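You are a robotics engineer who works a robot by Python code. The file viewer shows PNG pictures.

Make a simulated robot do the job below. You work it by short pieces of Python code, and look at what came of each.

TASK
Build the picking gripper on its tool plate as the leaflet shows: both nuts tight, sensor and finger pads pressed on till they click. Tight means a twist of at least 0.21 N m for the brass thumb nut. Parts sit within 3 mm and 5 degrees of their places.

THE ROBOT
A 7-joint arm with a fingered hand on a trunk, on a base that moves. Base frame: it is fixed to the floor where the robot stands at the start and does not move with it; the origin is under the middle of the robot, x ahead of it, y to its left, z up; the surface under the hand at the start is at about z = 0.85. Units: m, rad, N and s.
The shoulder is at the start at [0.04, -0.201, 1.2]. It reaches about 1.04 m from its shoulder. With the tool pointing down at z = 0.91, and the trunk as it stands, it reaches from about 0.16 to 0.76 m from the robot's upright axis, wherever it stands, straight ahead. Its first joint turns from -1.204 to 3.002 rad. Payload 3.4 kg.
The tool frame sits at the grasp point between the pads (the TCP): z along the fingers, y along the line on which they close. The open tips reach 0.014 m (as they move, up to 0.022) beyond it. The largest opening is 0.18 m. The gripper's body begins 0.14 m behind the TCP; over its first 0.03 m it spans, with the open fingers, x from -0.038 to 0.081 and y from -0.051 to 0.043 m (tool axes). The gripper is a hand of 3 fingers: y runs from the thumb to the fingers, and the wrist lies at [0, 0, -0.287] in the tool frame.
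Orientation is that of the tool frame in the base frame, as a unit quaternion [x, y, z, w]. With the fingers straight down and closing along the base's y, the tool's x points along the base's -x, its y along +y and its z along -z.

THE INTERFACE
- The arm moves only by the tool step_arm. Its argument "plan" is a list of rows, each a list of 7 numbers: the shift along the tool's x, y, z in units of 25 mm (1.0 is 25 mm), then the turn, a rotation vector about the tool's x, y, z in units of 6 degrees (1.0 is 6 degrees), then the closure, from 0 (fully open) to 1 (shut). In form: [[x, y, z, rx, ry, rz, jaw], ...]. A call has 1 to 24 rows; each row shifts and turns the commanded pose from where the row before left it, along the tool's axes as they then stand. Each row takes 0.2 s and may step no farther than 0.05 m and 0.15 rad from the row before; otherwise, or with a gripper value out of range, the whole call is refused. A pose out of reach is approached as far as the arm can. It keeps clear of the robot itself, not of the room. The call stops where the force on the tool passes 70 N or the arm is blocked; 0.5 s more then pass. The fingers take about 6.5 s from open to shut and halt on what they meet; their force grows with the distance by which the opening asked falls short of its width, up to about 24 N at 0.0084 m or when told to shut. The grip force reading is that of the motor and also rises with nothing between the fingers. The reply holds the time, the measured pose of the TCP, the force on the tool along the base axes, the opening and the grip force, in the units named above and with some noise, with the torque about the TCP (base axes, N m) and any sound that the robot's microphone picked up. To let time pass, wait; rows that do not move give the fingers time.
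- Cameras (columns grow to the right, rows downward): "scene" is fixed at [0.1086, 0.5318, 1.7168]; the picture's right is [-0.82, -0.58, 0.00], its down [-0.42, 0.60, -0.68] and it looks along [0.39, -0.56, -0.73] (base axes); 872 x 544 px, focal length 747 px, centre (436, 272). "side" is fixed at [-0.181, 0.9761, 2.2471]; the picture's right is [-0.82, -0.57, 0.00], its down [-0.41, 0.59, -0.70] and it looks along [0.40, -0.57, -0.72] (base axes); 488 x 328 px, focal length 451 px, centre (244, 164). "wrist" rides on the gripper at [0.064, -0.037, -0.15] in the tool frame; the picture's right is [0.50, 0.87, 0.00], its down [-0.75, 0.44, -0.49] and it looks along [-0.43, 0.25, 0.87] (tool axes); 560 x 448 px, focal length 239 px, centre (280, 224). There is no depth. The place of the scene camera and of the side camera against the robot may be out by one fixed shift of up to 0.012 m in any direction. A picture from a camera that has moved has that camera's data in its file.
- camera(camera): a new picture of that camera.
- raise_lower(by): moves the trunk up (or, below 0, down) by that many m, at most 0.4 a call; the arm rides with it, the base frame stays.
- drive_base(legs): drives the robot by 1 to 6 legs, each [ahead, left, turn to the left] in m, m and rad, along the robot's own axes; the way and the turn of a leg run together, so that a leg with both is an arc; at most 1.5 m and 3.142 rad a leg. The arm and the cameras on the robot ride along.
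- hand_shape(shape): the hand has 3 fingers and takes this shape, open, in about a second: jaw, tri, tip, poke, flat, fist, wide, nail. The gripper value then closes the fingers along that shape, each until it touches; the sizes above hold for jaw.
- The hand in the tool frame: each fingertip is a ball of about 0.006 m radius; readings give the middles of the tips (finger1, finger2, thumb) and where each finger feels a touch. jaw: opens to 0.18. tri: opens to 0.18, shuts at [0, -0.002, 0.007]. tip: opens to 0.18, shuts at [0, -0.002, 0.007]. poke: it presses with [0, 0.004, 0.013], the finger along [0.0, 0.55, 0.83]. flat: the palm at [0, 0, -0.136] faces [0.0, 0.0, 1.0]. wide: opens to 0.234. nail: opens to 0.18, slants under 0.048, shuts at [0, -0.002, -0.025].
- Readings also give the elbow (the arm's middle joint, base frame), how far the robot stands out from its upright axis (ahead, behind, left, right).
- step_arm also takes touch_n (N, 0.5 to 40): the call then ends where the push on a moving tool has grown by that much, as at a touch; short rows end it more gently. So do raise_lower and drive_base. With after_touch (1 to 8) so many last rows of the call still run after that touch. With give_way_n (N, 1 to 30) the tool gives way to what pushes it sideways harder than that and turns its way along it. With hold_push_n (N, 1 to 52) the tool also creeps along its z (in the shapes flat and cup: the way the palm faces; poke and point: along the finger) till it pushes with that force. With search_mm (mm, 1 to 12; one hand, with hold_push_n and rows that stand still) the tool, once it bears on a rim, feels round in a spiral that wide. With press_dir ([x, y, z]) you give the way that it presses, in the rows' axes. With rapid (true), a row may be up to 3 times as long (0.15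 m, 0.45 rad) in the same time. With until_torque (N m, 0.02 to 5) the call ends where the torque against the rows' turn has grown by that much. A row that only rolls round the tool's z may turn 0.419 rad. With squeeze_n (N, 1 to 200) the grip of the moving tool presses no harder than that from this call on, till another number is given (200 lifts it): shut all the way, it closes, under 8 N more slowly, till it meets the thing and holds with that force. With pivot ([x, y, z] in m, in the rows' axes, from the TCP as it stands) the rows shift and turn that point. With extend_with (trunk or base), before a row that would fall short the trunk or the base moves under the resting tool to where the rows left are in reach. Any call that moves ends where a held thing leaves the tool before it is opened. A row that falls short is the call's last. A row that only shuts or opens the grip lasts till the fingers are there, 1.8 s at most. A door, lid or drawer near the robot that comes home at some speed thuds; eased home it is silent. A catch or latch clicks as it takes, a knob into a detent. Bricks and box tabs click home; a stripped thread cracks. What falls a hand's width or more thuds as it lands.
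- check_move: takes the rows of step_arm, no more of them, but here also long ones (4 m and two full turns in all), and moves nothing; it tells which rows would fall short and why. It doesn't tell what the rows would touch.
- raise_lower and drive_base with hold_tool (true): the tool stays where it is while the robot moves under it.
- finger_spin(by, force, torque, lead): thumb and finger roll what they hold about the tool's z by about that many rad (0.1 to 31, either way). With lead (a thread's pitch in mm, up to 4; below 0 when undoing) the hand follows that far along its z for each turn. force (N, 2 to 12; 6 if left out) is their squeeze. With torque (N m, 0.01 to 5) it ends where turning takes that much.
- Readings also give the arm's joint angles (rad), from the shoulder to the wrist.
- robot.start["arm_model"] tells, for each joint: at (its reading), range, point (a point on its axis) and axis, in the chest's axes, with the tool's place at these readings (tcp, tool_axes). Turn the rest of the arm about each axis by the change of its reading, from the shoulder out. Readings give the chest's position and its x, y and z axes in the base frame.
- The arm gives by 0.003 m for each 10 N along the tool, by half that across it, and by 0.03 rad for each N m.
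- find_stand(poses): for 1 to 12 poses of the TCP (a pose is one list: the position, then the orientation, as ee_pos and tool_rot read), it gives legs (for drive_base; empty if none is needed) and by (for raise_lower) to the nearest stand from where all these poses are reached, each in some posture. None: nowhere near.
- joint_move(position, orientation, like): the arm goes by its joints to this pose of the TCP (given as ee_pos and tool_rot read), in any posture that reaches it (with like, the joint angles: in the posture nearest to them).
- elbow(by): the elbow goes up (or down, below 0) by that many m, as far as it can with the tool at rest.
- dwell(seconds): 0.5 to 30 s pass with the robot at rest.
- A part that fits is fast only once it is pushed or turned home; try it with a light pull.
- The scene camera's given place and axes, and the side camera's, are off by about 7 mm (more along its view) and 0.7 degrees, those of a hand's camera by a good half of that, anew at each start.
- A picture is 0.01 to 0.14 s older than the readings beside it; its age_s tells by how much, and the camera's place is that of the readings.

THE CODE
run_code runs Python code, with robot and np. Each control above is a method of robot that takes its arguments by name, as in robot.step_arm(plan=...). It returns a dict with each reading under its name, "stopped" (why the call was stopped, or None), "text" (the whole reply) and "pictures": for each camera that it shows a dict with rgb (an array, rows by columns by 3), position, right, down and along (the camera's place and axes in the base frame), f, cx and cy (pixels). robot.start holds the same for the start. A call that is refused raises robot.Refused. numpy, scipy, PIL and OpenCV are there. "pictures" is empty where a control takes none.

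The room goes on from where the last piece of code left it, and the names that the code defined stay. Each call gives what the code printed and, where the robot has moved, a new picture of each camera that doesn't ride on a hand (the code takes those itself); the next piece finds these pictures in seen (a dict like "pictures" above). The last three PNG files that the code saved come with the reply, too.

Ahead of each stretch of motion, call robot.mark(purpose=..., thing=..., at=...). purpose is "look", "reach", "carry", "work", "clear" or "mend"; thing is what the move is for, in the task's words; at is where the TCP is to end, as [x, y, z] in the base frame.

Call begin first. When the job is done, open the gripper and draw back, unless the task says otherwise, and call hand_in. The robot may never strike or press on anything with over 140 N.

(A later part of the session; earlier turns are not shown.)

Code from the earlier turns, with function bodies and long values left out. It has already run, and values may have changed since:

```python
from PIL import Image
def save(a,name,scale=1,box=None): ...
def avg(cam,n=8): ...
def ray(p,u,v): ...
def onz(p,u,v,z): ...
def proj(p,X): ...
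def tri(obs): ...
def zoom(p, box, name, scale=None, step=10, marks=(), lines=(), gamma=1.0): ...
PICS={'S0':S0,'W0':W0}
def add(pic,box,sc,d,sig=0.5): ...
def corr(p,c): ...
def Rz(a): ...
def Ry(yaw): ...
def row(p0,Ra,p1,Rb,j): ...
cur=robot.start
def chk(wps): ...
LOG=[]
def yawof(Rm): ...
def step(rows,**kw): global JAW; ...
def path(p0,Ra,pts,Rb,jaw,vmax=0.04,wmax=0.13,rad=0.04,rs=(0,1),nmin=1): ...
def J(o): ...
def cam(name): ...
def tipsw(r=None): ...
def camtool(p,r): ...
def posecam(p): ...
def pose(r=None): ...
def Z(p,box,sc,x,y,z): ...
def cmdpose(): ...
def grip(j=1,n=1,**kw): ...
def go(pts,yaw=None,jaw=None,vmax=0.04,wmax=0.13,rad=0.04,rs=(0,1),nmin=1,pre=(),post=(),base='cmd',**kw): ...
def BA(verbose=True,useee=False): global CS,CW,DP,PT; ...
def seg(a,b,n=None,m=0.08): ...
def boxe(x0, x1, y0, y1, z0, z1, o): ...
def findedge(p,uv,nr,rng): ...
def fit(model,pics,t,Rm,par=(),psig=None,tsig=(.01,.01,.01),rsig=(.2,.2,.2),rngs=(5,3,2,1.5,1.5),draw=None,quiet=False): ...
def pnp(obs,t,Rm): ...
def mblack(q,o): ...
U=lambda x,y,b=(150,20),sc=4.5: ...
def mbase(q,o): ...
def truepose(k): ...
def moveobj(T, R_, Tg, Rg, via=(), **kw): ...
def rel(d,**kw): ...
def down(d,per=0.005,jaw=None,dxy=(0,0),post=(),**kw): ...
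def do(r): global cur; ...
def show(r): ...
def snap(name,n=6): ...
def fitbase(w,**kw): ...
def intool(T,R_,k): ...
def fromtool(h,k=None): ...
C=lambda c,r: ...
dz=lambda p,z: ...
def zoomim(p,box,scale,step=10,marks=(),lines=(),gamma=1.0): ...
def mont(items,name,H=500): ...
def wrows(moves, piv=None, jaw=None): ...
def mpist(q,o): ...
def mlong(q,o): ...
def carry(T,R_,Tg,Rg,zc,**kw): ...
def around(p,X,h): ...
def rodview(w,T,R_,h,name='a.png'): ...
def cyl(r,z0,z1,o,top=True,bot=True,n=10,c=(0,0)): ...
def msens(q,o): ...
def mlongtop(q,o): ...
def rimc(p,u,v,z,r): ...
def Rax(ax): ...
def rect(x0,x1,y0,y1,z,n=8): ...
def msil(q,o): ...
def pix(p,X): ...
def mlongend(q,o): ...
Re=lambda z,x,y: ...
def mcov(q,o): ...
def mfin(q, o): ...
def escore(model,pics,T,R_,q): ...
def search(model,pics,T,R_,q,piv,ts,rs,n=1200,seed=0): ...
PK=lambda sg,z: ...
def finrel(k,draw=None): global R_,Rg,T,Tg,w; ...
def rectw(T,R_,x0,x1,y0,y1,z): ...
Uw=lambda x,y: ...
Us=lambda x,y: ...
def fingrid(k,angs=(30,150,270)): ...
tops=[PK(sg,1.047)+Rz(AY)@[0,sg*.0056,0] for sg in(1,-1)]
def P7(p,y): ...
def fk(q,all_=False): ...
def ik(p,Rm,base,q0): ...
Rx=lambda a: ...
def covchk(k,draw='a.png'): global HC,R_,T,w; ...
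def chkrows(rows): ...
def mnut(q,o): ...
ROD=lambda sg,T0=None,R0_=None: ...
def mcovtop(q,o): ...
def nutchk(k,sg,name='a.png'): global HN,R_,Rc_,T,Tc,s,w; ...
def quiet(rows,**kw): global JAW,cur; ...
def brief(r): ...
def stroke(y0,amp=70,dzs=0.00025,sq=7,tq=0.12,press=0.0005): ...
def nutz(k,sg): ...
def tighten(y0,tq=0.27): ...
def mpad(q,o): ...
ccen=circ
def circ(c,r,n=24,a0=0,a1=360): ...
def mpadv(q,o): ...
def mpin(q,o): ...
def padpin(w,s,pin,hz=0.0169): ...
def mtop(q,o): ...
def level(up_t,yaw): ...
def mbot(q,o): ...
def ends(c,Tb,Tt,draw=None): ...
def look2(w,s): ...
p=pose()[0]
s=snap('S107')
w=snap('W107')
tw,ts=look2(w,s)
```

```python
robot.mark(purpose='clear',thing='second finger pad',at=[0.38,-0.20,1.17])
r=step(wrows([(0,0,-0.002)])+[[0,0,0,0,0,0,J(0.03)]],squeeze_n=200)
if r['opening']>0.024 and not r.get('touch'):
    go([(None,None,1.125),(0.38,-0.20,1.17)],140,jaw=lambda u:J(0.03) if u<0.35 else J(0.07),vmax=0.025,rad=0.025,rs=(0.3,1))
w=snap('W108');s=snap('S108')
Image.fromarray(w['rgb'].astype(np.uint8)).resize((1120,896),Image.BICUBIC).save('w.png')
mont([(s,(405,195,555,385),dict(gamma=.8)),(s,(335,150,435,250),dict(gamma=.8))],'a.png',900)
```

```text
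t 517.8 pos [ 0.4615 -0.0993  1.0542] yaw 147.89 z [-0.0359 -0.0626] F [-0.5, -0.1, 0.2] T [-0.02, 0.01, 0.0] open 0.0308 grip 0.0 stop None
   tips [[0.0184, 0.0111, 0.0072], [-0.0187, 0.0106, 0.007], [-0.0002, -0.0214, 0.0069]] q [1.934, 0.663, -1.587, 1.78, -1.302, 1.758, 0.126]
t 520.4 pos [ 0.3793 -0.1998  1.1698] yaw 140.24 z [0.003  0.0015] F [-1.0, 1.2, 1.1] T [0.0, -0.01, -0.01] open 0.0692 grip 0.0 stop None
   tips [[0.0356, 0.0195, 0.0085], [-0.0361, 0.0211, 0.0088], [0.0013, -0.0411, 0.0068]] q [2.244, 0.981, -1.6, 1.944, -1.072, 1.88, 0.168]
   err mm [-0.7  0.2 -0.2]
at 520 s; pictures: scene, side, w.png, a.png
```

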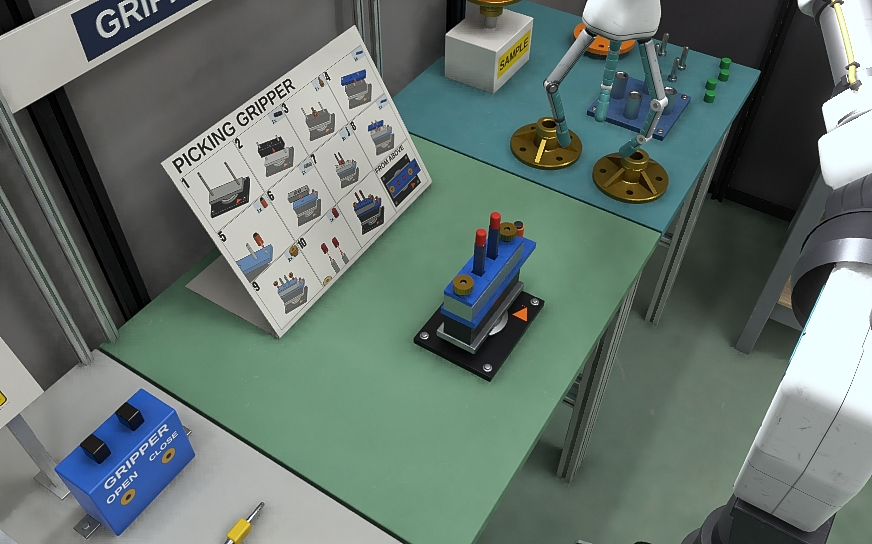

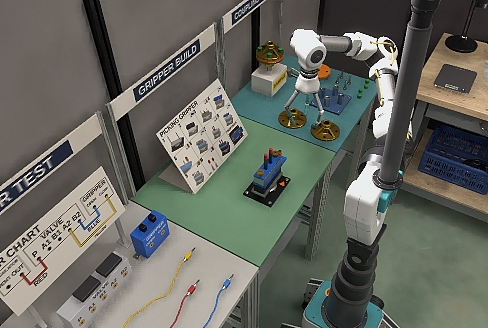

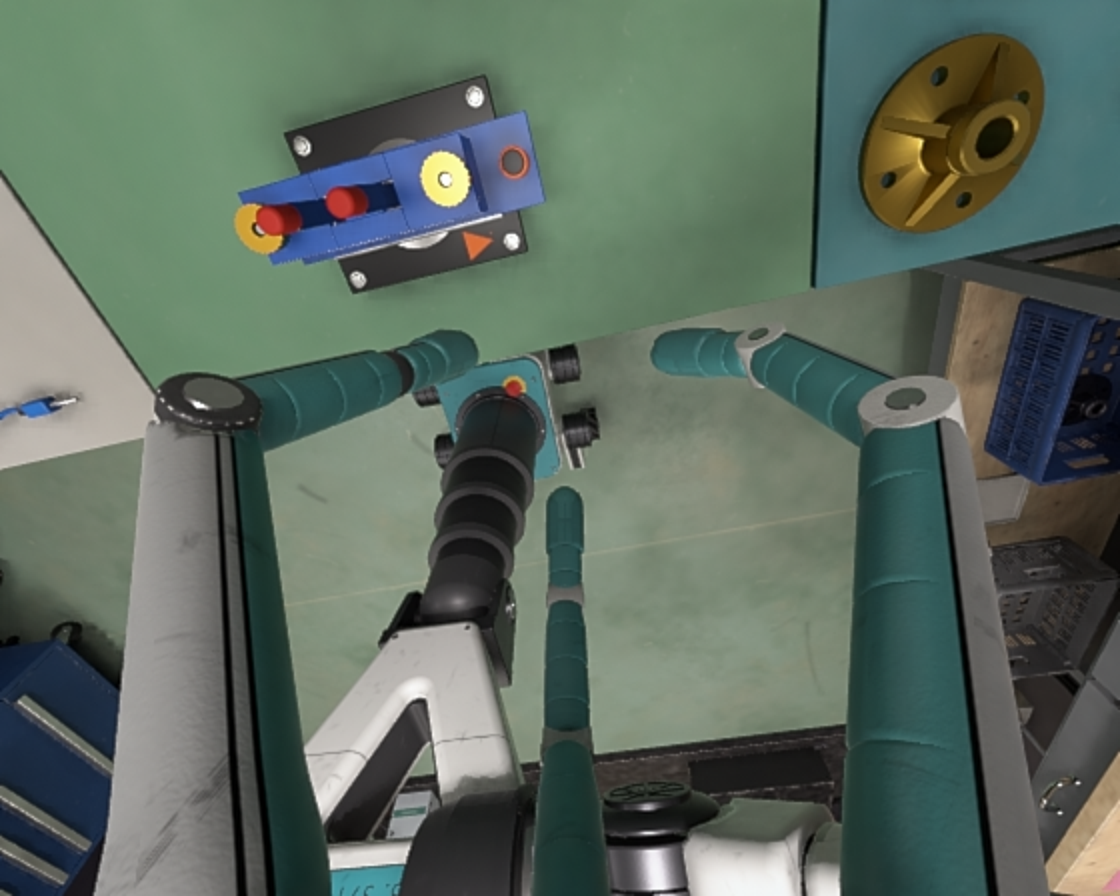

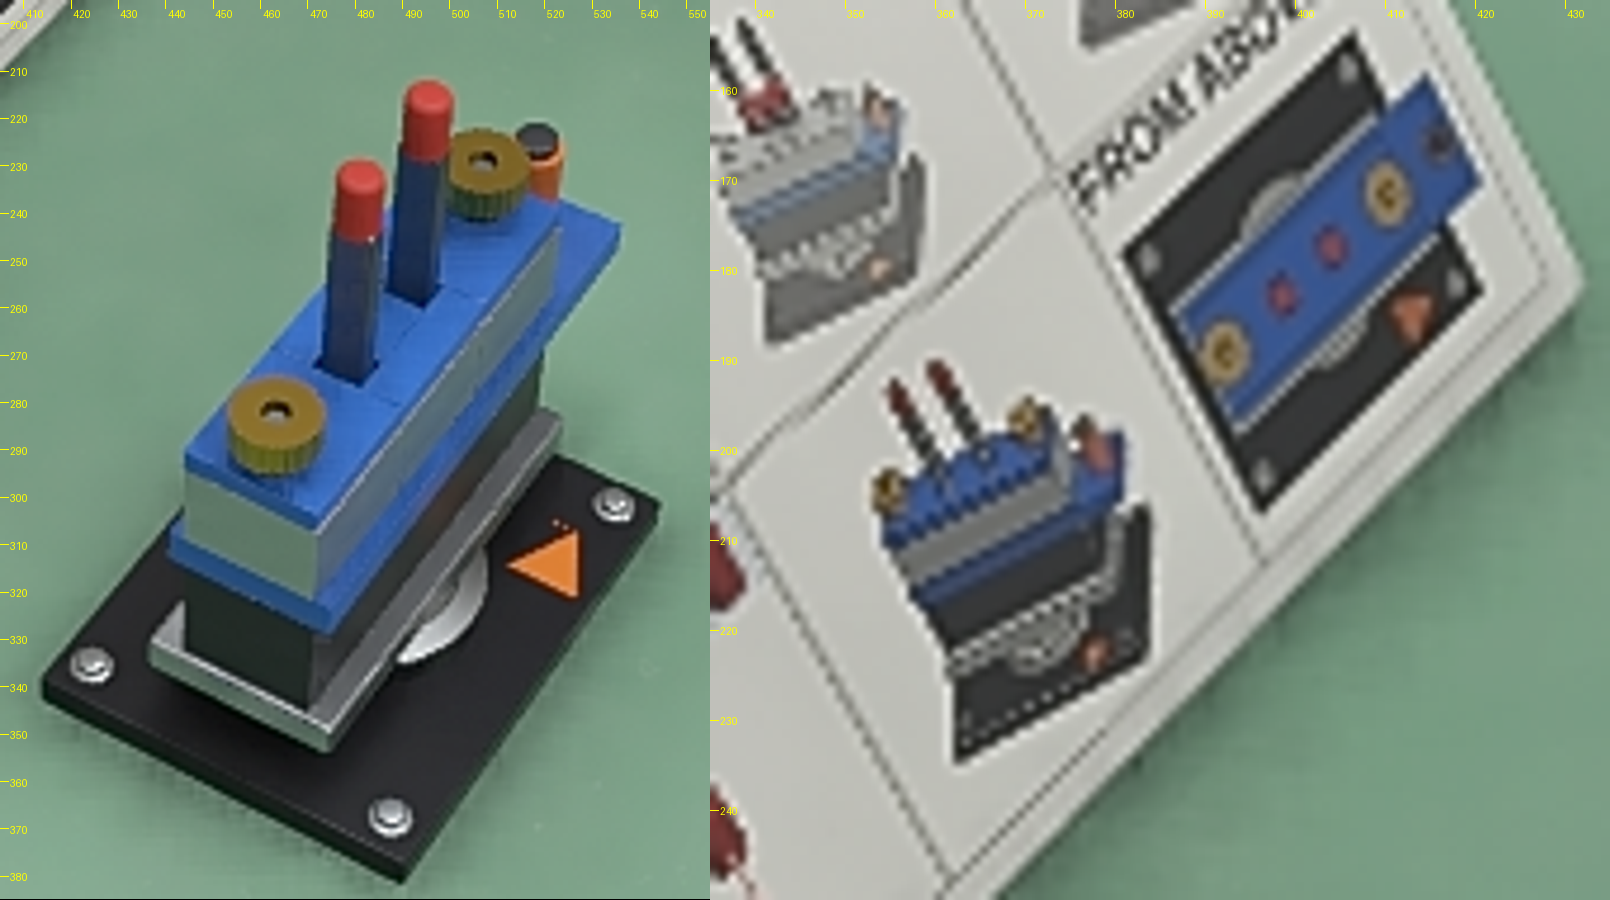

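```python
ks=[k for k in PICS if k[0]=='S' and 'r' in PICS[k] and 83<PICS[k]['r']['clock']<104];print([(k,PICS[k]['r']['clock']) for k in ks])
b=around(s,np.array([0.463,-0.183,0.968]),16)
mont([(cam(ks[0]),b,dict(gamma=.8)),(s,b,dict(gamma=.8))],'a.png',600)
s0=robot.start['pictures']['scene']['rgb'].astype(float);s1=s['rgb'].astype(float)
d=np.abs(s0*s1.mean()/s0.mean()-s1).max(2)
Image.fromarray(np.vstack([s0.astype(np.uint8),np.repeat(np.clip(d*3,0,255).astype(np.uint8)[...,None],3,2)])).save('b.png')
for i in (0,1):
    fit(mpad,[w,s],tops[i]+[0.0005,0.0005,-0.009],np.eye(3),[0.0066,0.018],psig=[1e-6]*2,tsig=(.003,.003,.002),rsig=(.1,.1,1e-5),rngs=(3,2,1.5,1.5))
```

```text
[('S28', 87.4), ('S31', 94.3), ('S32', 95.4), ('S33', 99.2)]
fit [ 0.4567 -0.0654  1.0384] rot deg [ 0.01 -1.44 -0.46] par [0.0066 0.018 ] sd [ 0.11  0.18  0.12 11.71  8.47  0.01  0.    0.  ] med 0.44 n 126
fit [ 0.4585 -0.1026  1.0388] rot deg [-0.    0.05 -0.08] par [0.0066 0.018 ] sd [ 0.09  0.22  0.13 12.84  7.57  0.01  0.    0.  ] med 0.4 n 125
at 520 s; pictures: a.png, b.png
```

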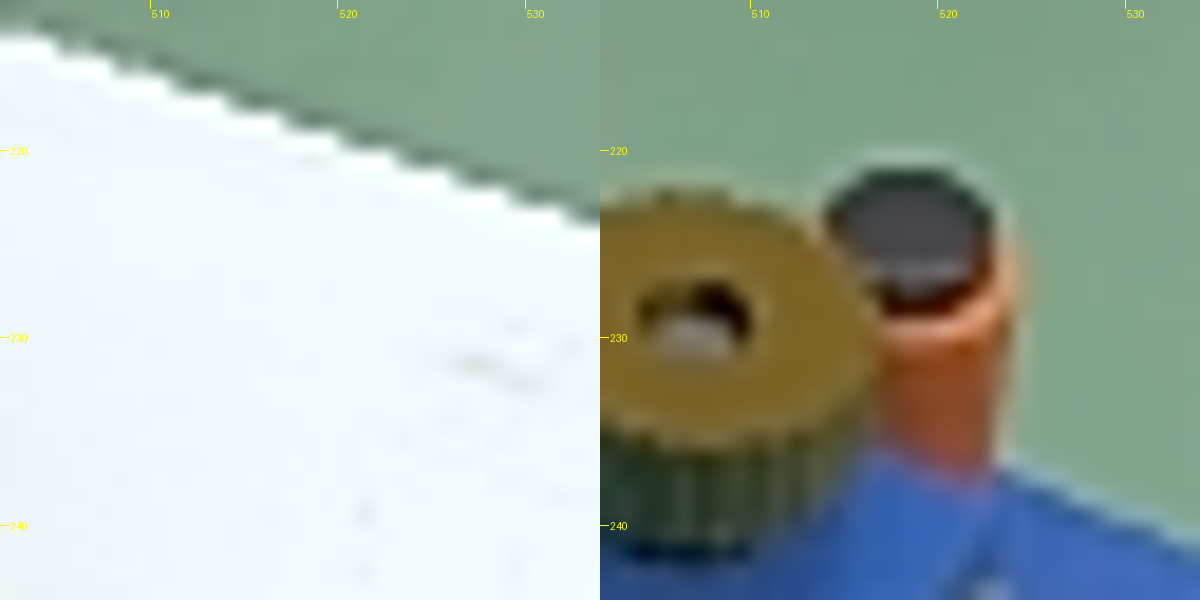

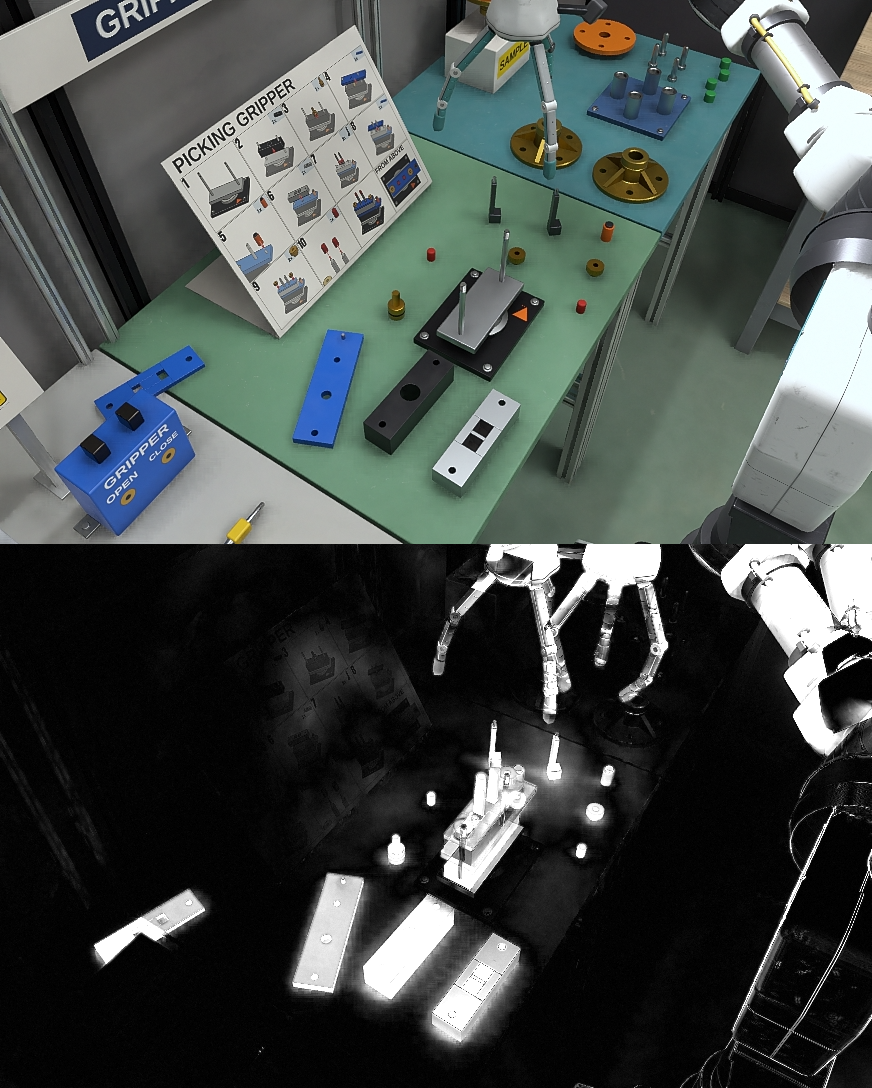

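```python
ks=[k for k in PICS if k[0]=='S' and 'r' in PICS[k] and 100<PICS[k]['r']['clock']<128];print([(k,PICS[k]['r']['clock']) for k in ks])
mont([(cam(ks[0]),b,dict(gamma=.8)),(cam(ks[-1]),b,dict(gamma=.8)),(s,b,dict(gamma=.8))],'a.png',500)
print([(r['clock'],r['heard']) for r in LOG if r.get('heard')])
```

```text
[('S34', 104.0), ('S36', 107.1), ('S37', 111.5), ('S38', 112.3), ('S39', 115.1), ('S40', 120.1), ('S42', 123.5)]
[(81.1, 'snap'), (499.9, 'snap'), (515.2, 'snap')]
at 520 s; pictures: a.png
```

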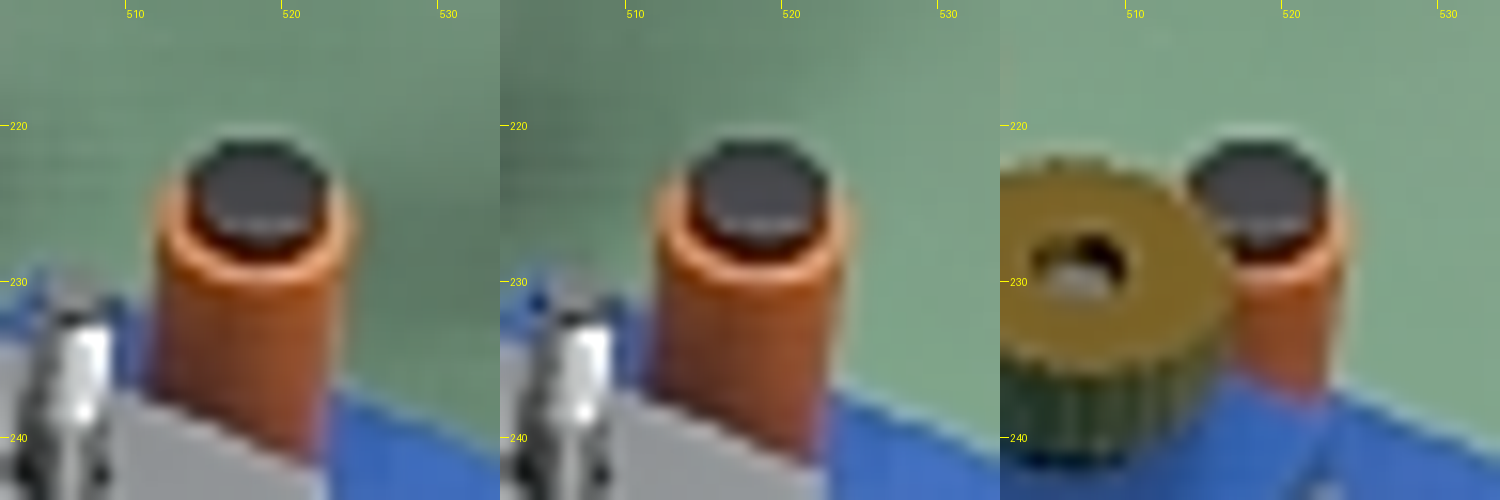

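Request:
hand_in()

```text
Handed in.
```

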